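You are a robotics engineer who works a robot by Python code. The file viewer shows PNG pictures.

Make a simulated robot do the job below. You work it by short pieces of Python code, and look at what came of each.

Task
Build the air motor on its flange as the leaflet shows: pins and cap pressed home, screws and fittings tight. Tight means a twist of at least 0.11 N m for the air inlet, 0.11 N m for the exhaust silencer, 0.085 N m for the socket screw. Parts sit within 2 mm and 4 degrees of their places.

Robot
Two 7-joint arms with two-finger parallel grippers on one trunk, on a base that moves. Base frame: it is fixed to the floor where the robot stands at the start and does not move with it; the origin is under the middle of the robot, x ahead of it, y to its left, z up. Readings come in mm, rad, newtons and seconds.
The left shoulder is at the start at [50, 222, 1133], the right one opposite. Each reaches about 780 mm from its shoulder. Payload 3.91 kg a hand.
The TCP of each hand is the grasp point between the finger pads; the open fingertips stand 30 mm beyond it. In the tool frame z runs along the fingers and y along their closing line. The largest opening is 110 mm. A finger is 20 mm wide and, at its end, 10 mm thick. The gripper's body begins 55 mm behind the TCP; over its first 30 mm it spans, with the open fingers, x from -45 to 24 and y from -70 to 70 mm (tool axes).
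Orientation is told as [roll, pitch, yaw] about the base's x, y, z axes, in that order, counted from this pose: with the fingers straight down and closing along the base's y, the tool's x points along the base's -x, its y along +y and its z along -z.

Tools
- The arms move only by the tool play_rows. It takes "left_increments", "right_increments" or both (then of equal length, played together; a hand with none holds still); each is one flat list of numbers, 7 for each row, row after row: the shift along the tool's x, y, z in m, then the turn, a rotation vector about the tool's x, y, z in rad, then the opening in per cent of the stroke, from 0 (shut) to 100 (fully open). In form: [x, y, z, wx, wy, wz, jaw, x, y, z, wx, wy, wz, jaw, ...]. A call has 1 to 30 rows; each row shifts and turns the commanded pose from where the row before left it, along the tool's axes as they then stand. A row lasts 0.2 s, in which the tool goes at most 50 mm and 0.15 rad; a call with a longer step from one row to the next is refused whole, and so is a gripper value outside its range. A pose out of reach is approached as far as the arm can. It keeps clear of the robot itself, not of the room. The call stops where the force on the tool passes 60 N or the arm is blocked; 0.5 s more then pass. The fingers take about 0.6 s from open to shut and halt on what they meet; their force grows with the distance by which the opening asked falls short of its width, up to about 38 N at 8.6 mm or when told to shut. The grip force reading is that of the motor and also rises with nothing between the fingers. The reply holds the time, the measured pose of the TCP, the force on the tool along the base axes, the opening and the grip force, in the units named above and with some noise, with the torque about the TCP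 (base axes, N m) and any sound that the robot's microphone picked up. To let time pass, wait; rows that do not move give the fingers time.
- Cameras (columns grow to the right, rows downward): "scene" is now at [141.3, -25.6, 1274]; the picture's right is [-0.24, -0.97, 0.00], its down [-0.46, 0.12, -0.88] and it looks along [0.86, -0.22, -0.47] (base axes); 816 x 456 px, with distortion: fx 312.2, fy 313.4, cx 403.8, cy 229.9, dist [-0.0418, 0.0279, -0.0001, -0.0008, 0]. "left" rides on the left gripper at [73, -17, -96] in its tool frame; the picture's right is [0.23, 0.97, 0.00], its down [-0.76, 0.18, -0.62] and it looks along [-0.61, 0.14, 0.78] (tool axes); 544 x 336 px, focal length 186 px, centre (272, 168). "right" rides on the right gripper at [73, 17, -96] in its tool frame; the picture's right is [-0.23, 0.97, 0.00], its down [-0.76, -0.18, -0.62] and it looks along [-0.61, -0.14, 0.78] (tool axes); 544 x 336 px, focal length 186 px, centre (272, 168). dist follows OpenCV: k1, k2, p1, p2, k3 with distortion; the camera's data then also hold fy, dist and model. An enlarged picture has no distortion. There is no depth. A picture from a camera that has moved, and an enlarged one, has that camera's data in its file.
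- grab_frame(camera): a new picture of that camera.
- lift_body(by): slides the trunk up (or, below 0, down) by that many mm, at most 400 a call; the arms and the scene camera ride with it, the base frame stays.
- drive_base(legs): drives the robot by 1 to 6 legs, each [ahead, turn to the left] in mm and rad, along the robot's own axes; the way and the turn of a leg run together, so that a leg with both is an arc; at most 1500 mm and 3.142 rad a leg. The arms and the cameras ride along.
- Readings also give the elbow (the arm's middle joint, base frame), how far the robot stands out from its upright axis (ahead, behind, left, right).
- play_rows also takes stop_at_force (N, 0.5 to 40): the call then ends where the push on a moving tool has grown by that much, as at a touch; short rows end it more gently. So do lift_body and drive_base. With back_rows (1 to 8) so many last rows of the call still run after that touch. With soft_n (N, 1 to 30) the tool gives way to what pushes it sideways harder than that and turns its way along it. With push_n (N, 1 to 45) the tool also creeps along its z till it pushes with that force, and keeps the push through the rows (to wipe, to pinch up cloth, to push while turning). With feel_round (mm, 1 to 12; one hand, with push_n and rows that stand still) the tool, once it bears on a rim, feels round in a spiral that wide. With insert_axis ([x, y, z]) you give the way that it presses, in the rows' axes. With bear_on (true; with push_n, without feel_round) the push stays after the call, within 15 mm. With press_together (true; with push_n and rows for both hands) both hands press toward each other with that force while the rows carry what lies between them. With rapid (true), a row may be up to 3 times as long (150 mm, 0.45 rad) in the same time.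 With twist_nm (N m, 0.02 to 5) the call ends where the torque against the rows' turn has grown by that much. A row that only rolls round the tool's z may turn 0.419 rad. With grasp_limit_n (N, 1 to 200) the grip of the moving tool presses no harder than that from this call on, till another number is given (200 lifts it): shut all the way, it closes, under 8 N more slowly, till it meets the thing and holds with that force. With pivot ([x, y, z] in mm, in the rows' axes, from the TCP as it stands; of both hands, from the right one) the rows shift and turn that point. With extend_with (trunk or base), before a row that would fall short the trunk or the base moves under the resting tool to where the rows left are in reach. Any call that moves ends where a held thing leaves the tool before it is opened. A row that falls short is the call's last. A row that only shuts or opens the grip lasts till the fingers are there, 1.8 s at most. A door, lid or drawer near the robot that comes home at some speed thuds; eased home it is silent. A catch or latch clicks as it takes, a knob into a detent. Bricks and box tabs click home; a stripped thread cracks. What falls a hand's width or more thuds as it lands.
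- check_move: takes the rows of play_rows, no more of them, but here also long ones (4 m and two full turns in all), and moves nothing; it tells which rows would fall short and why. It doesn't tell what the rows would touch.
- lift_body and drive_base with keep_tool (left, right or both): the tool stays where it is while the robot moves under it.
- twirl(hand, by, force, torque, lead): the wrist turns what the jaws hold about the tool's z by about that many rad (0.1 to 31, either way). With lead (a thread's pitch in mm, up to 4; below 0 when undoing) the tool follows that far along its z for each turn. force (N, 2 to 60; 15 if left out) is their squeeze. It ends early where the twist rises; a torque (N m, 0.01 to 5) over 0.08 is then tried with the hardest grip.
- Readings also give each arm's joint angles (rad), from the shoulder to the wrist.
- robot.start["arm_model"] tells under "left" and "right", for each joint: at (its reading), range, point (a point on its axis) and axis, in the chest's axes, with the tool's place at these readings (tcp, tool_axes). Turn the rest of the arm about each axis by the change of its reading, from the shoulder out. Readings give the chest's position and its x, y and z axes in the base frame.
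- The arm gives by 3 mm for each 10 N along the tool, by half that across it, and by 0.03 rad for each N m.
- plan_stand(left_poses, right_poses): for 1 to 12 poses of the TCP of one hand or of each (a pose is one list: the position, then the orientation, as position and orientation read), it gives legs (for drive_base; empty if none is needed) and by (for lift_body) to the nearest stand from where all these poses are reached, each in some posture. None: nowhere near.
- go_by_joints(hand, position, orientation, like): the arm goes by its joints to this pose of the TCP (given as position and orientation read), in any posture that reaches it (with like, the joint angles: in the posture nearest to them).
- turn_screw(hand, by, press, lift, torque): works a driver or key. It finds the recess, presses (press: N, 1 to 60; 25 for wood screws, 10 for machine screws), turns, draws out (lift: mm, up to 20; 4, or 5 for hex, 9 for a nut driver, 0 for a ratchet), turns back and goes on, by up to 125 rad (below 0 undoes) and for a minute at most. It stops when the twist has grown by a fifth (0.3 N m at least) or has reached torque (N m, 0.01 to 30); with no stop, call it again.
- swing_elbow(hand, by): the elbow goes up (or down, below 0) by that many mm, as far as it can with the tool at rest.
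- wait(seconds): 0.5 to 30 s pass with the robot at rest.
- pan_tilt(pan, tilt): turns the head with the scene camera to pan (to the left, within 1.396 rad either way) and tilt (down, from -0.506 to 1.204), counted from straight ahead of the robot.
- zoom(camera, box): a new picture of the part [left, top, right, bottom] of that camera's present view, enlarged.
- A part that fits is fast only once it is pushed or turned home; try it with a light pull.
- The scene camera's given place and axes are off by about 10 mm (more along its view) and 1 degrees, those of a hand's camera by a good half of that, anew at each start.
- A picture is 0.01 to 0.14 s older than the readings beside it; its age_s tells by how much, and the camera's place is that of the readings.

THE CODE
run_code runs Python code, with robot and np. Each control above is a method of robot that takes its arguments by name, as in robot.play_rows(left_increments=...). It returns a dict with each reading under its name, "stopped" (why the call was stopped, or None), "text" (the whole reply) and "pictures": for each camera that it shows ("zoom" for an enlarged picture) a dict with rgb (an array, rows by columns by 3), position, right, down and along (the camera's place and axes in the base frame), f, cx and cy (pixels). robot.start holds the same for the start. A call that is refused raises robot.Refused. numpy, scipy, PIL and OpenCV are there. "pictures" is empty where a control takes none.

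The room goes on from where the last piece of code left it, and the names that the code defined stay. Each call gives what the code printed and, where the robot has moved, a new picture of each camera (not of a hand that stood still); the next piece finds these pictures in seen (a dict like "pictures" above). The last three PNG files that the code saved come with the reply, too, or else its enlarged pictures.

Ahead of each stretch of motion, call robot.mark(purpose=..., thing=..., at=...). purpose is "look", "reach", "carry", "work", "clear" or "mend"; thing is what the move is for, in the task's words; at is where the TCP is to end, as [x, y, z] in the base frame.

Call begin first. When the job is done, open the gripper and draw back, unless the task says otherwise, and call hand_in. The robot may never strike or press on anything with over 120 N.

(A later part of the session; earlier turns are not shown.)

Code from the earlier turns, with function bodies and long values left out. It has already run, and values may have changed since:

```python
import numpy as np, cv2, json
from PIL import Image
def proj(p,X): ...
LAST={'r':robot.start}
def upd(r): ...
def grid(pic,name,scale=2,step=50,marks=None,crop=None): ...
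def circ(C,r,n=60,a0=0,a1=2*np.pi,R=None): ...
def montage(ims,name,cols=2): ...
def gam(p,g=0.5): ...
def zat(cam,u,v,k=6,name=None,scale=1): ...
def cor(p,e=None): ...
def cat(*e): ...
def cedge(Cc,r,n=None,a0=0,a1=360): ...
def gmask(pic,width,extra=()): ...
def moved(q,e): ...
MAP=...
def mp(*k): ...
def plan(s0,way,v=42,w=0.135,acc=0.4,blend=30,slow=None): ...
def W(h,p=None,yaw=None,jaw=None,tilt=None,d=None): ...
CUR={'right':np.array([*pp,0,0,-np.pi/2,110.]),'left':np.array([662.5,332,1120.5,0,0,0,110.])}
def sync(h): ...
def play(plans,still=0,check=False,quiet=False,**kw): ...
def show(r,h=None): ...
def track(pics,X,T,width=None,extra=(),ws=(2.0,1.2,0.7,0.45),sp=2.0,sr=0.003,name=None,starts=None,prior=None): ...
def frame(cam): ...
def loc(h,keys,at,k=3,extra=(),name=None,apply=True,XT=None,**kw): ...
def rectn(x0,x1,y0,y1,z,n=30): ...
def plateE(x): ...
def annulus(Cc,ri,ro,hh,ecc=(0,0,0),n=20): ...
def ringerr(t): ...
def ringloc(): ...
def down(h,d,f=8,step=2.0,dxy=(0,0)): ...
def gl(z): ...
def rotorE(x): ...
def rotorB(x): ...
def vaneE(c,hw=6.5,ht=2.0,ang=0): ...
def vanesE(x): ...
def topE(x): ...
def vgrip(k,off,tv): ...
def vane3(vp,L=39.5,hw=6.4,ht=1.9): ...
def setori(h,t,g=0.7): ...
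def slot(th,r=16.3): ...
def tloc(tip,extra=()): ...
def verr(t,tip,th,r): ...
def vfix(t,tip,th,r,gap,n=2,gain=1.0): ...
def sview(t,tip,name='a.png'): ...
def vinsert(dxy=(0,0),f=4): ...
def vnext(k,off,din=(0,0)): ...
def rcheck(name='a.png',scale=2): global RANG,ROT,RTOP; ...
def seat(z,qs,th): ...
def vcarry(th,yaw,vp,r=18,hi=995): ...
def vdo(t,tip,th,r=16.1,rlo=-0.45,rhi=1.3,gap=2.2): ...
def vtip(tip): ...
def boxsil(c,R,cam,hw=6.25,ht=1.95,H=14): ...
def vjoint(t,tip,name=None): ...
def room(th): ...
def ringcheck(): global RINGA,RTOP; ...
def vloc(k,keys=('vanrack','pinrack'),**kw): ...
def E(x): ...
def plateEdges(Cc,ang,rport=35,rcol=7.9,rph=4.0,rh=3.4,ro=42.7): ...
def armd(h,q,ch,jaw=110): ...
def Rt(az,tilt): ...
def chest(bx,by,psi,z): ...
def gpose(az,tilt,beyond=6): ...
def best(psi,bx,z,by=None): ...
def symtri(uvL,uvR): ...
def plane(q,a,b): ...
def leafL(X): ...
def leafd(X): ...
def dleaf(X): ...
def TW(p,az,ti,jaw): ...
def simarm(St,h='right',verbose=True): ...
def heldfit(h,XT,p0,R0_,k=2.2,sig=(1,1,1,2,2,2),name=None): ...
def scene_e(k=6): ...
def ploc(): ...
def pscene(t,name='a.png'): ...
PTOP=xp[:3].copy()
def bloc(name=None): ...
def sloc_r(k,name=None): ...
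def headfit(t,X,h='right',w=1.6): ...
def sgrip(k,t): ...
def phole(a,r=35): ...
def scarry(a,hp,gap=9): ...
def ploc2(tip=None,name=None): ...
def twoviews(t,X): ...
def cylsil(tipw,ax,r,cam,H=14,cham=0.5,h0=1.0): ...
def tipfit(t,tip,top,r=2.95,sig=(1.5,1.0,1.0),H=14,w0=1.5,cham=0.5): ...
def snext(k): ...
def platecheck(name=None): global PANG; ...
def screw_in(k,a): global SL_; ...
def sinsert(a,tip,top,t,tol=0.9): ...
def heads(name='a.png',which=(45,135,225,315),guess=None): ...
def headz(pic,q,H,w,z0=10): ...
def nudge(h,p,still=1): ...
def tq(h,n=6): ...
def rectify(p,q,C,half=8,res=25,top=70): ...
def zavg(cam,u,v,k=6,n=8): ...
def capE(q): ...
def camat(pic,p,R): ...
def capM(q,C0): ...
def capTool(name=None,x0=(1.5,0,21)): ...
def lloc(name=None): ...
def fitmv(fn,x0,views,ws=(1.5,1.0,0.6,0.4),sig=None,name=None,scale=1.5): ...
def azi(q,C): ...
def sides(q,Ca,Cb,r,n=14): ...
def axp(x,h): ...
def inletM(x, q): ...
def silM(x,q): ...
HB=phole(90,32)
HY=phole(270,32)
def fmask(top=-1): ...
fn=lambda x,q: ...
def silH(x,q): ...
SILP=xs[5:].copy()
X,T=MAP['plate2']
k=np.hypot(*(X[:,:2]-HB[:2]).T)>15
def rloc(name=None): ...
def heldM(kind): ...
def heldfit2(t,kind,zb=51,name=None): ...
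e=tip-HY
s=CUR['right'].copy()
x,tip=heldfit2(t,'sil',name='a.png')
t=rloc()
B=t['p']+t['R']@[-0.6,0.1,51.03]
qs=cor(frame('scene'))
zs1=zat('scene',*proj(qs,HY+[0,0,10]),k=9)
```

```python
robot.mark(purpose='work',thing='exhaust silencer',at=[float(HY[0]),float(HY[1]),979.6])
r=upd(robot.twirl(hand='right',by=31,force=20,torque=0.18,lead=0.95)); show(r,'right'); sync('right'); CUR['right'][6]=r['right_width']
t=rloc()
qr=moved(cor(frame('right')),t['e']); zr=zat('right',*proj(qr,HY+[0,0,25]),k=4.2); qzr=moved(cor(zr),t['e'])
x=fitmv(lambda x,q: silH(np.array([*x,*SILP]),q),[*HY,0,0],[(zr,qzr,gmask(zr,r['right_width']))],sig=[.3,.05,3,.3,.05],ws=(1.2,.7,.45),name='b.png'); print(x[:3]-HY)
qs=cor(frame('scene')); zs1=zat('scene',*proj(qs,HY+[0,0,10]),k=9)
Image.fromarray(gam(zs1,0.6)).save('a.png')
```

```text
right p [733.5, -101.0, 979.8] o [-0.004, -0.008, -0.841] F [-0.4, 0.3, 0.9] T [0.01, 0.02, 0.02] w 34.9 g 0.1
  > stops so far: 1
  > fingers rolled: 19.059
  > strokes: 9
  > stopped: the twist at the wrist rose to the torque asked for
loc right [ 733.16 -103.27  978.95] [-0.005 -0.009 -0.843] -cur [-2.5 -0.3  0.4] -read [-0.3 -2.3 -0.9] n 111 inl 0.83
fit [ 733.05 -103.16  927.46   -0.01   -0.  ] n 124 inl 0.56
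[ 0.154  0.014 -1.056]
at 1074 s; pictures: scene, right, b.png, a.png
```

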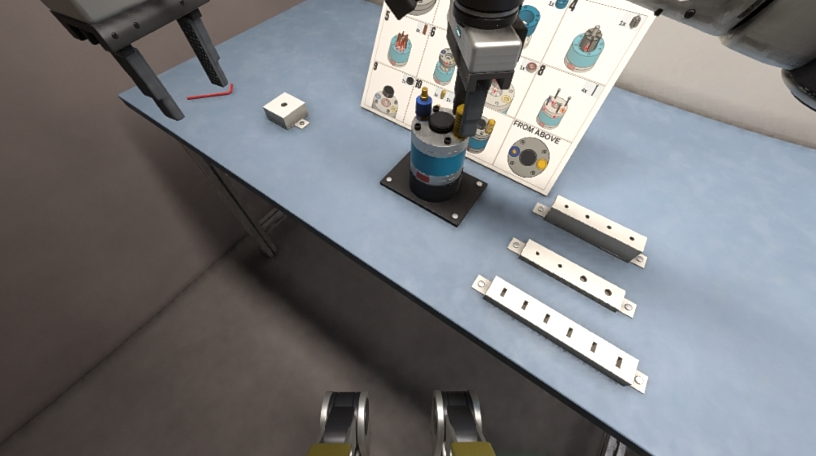

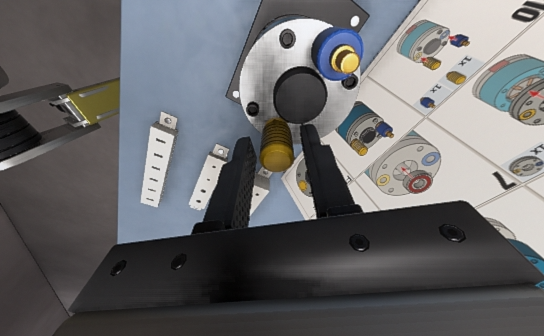

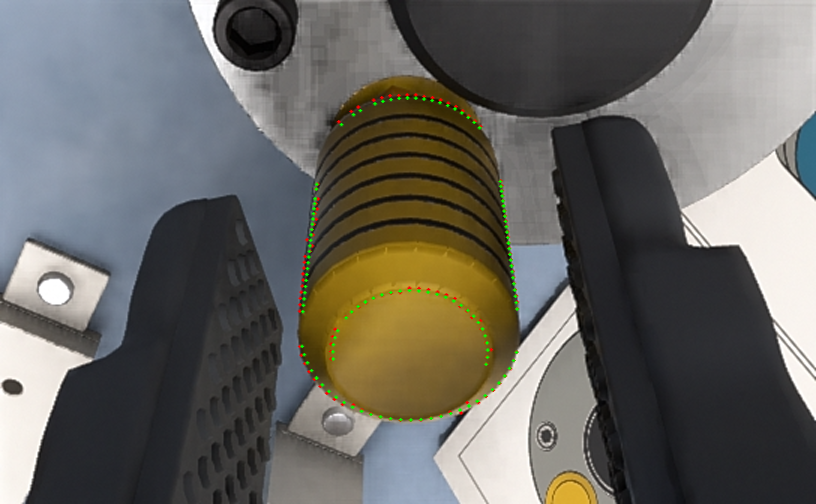

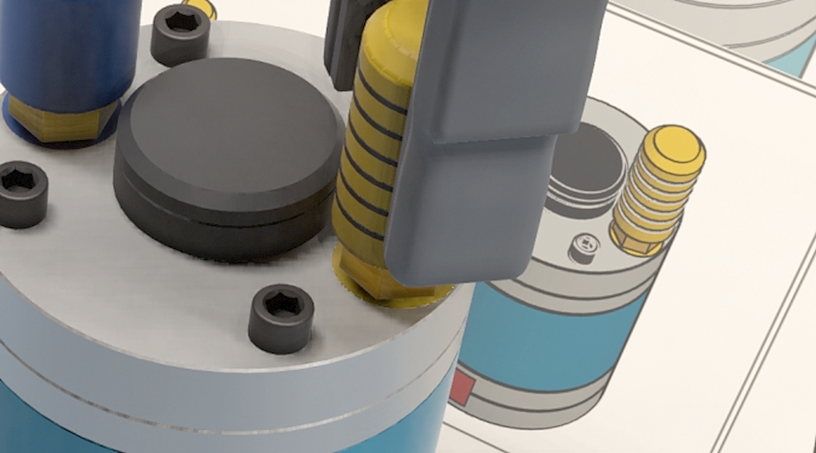

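```python
s0=CUR['right']; print(s0)
robot.mark(purpose='clear',thing='exhaust silencer',at=[620.,-300.,1040.])
way=[W('right',[s0[0],s0[1],1028],yaw=s0[5],jaw=37),W('right',[620,-300,1040],yaw=np.radians(-70),jaw=70)]
St=plan(s0,way,blend=[12,0],v=38,acc=0.35); print(St[:,[0,1,2,6]].round(1))
r=play({'right':St},still=1)
qs=cor(frame('scene')); zs1=zat('scene',*proj(qs,PTOP+[0,0,-25]),k=3.2); zs2=zat('scene',*proj(qs,PTOP+[0,0,15]),k=6)
zl1=zat('scene',528,158,k=6); zl2=zat('scene',480,128,k=7)
montage([zs1['rgb'],zs2['rgb'],zl1['rgb'],zl2['rgb']],'a.png')
```

```text
[ 733.16  -103.27   978.948   -0.004   -0.008   -0.841   34.9  ]
[[ 733.2 -103.3  985.6   35.2]
 [ 733.2 -103.3 1005.6   36. ]
 [ 725.6 -116.3 1028.8   39.2]
 [ 706.7 -149.3 1030.8   44.7]
 [ 687.7 -182.2 1032.8   50.2]
 [ 668.8 -215.2 1034.8   55.8]
 [ 649.8 -248.1 1036.8   61.3]
 [ 633.3 -276.9 1038.6   66.1]
 [ 623.3 -294.2 1039.6   69. ]
 [ 620.  -300.  1040.    70. ]]
right p [619.0, -298.7, 1042.3] o [0.005, -0.002, -1.226] F [0.1, 0.0, 0.6] T [-0.02, 0.01, 0.04] w 69.8 g 0.1
  > right joints allow a turn about the tool's z of: [2.793, -3.316]
  > stops so far: 1
at 1077 s; pictures: scene, right, a.png
```

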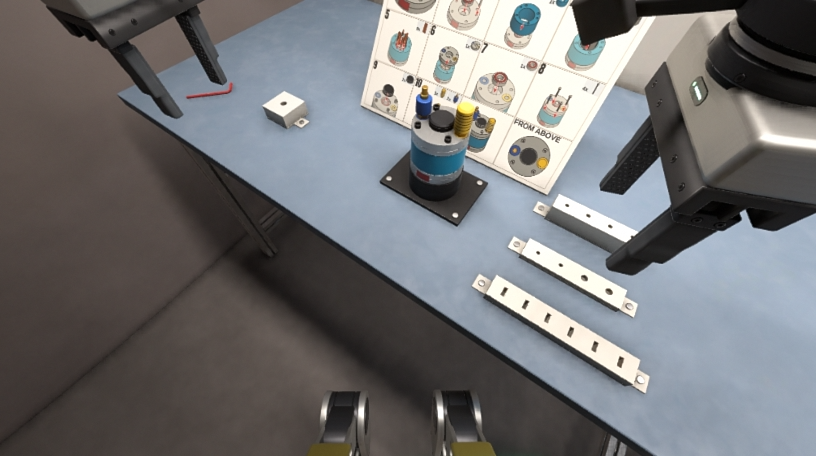

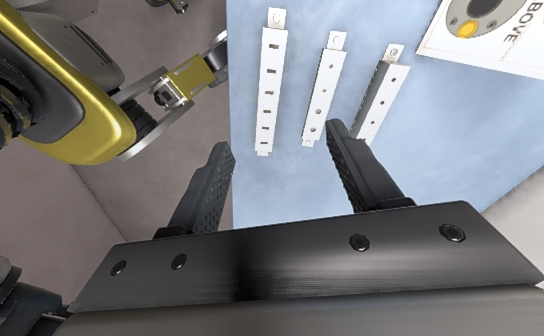

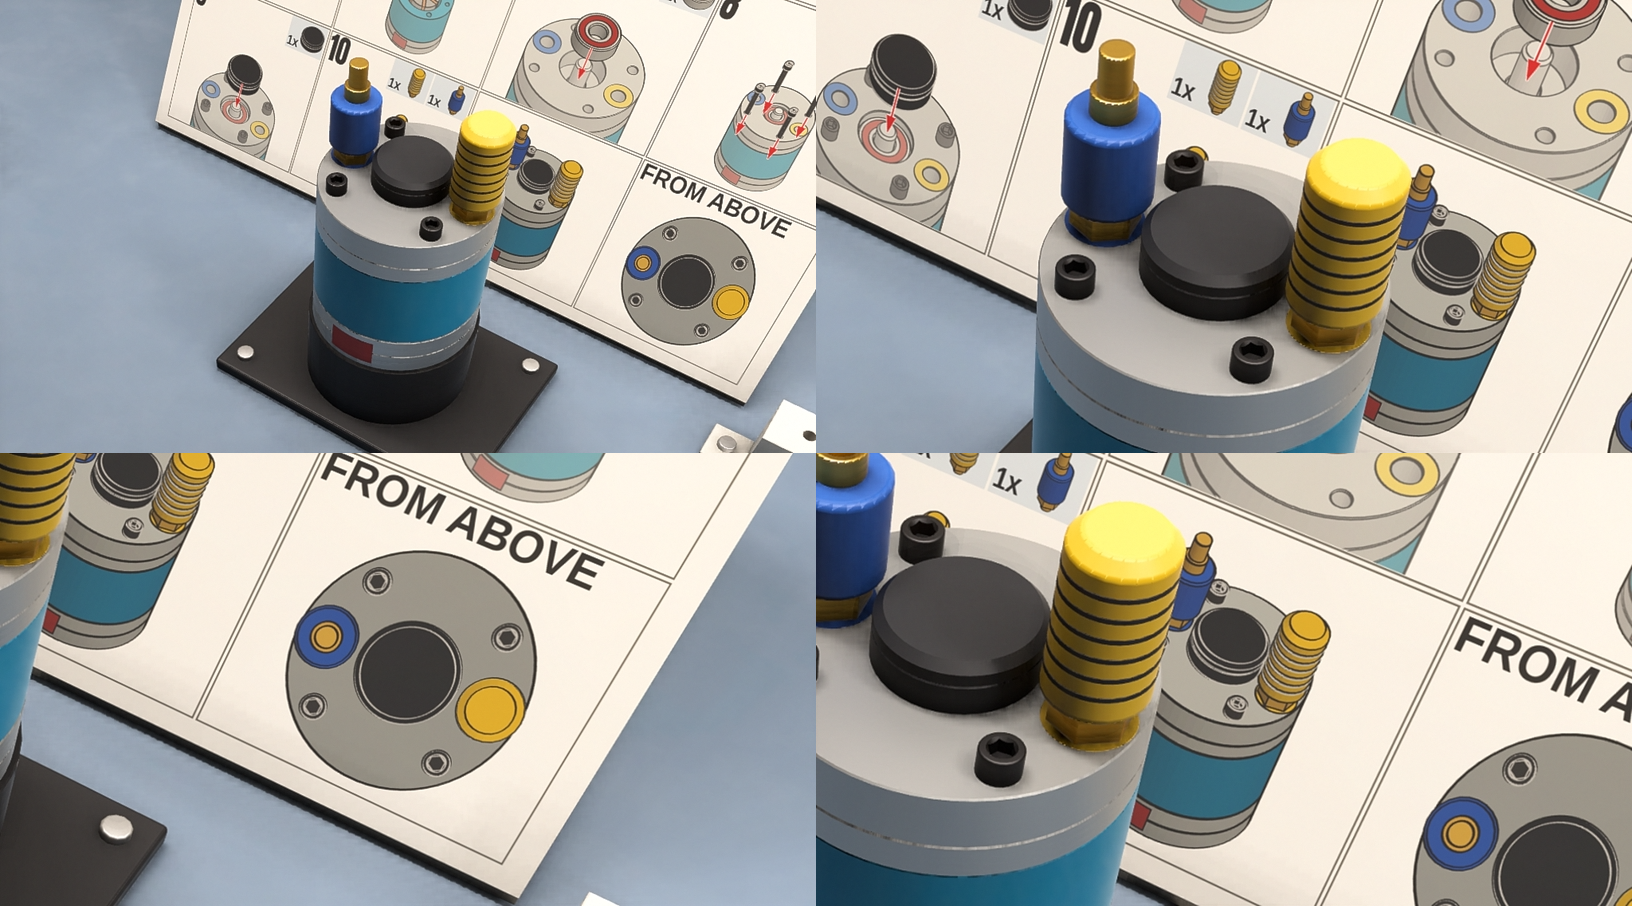

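```python
X,T=MAP['plate3']; k=(np.hypot(*(X[:,:2]-HY[:2]).T)>16)&(X[:,0]<PTOP[0]+5)
ts=track([zs2],X[k],T[k],sr=0.0005,sp=3,ws=(3,2,1.2,.7,.45)); qz=ts['q'][0]; print(ts['e'][:3],ts['inl'])
hs=[circ(phole(a)+[0,0,6],4.5,14) for a in (45,135,225)]
mk=[proj(qz,np.concatenate([circ(PTOP+[0,0,12],16.5,40),circ(HB+[0,0,46.2],3.7,14),circ(HB+[0,0,29.5],11.3,30),circ(HY+[0,0,45.1],7.9,24)]+hs))]
grid(zs2,'a.png',1.8,step=0,crop=[200,10,620,420],marks=mk)
r=upd(robot.wait(seconds=0.5)); show(r)
```

```text
[-0.118 -0.497 -1.993] 0.6944444444444444
left p [528.5, 151.7, 1030.3] o [-0.001, -0.004, 1.742] F [0.8, -0.7, 0.5] T [-0.02, 0.01, 0.0] w 59.5 g 0.1
right p [619.1, -298.6, 1042.4] o [0.005, -0.002, -1.225] F [-0.7, 0.5, 0.3] T [0.03, 0.02, 0.01] w 69.8 g 0.0
  > stops so far: 1
at 1077 s; pictures: scene, a.png
```

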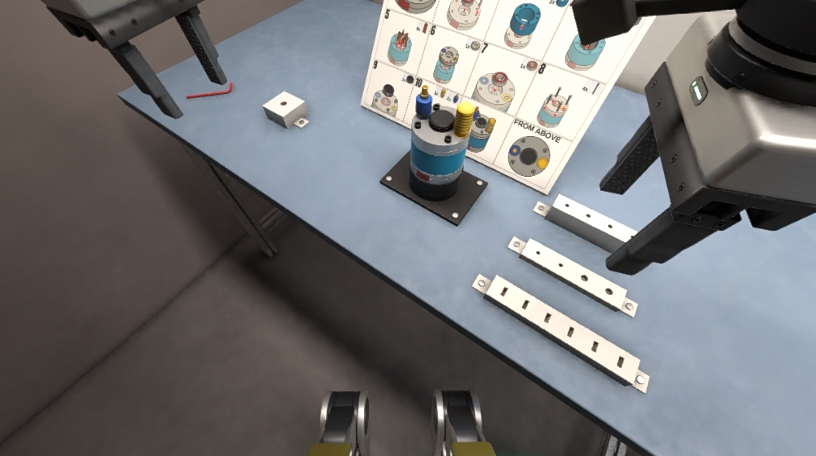

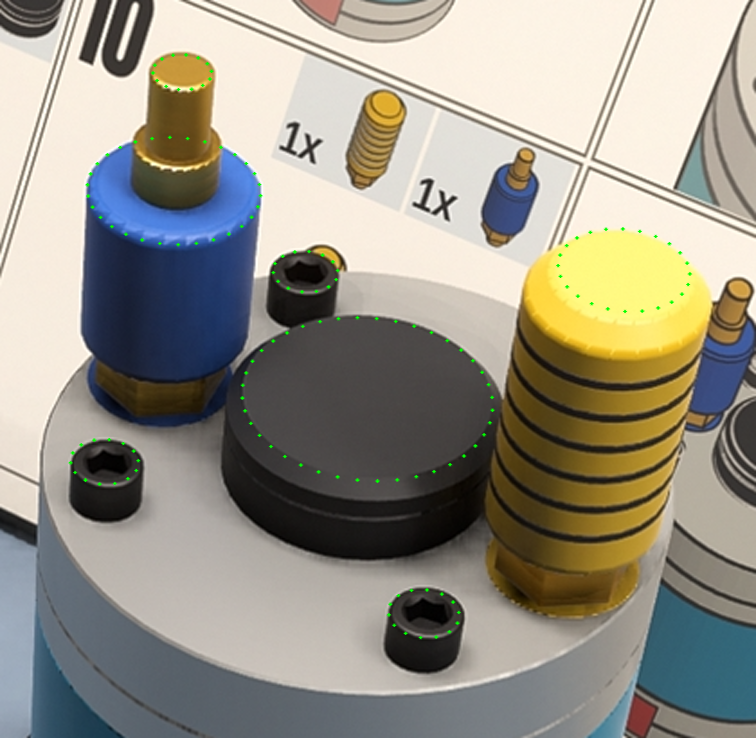

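Request:
hand_in()

```text
Handed in.
```

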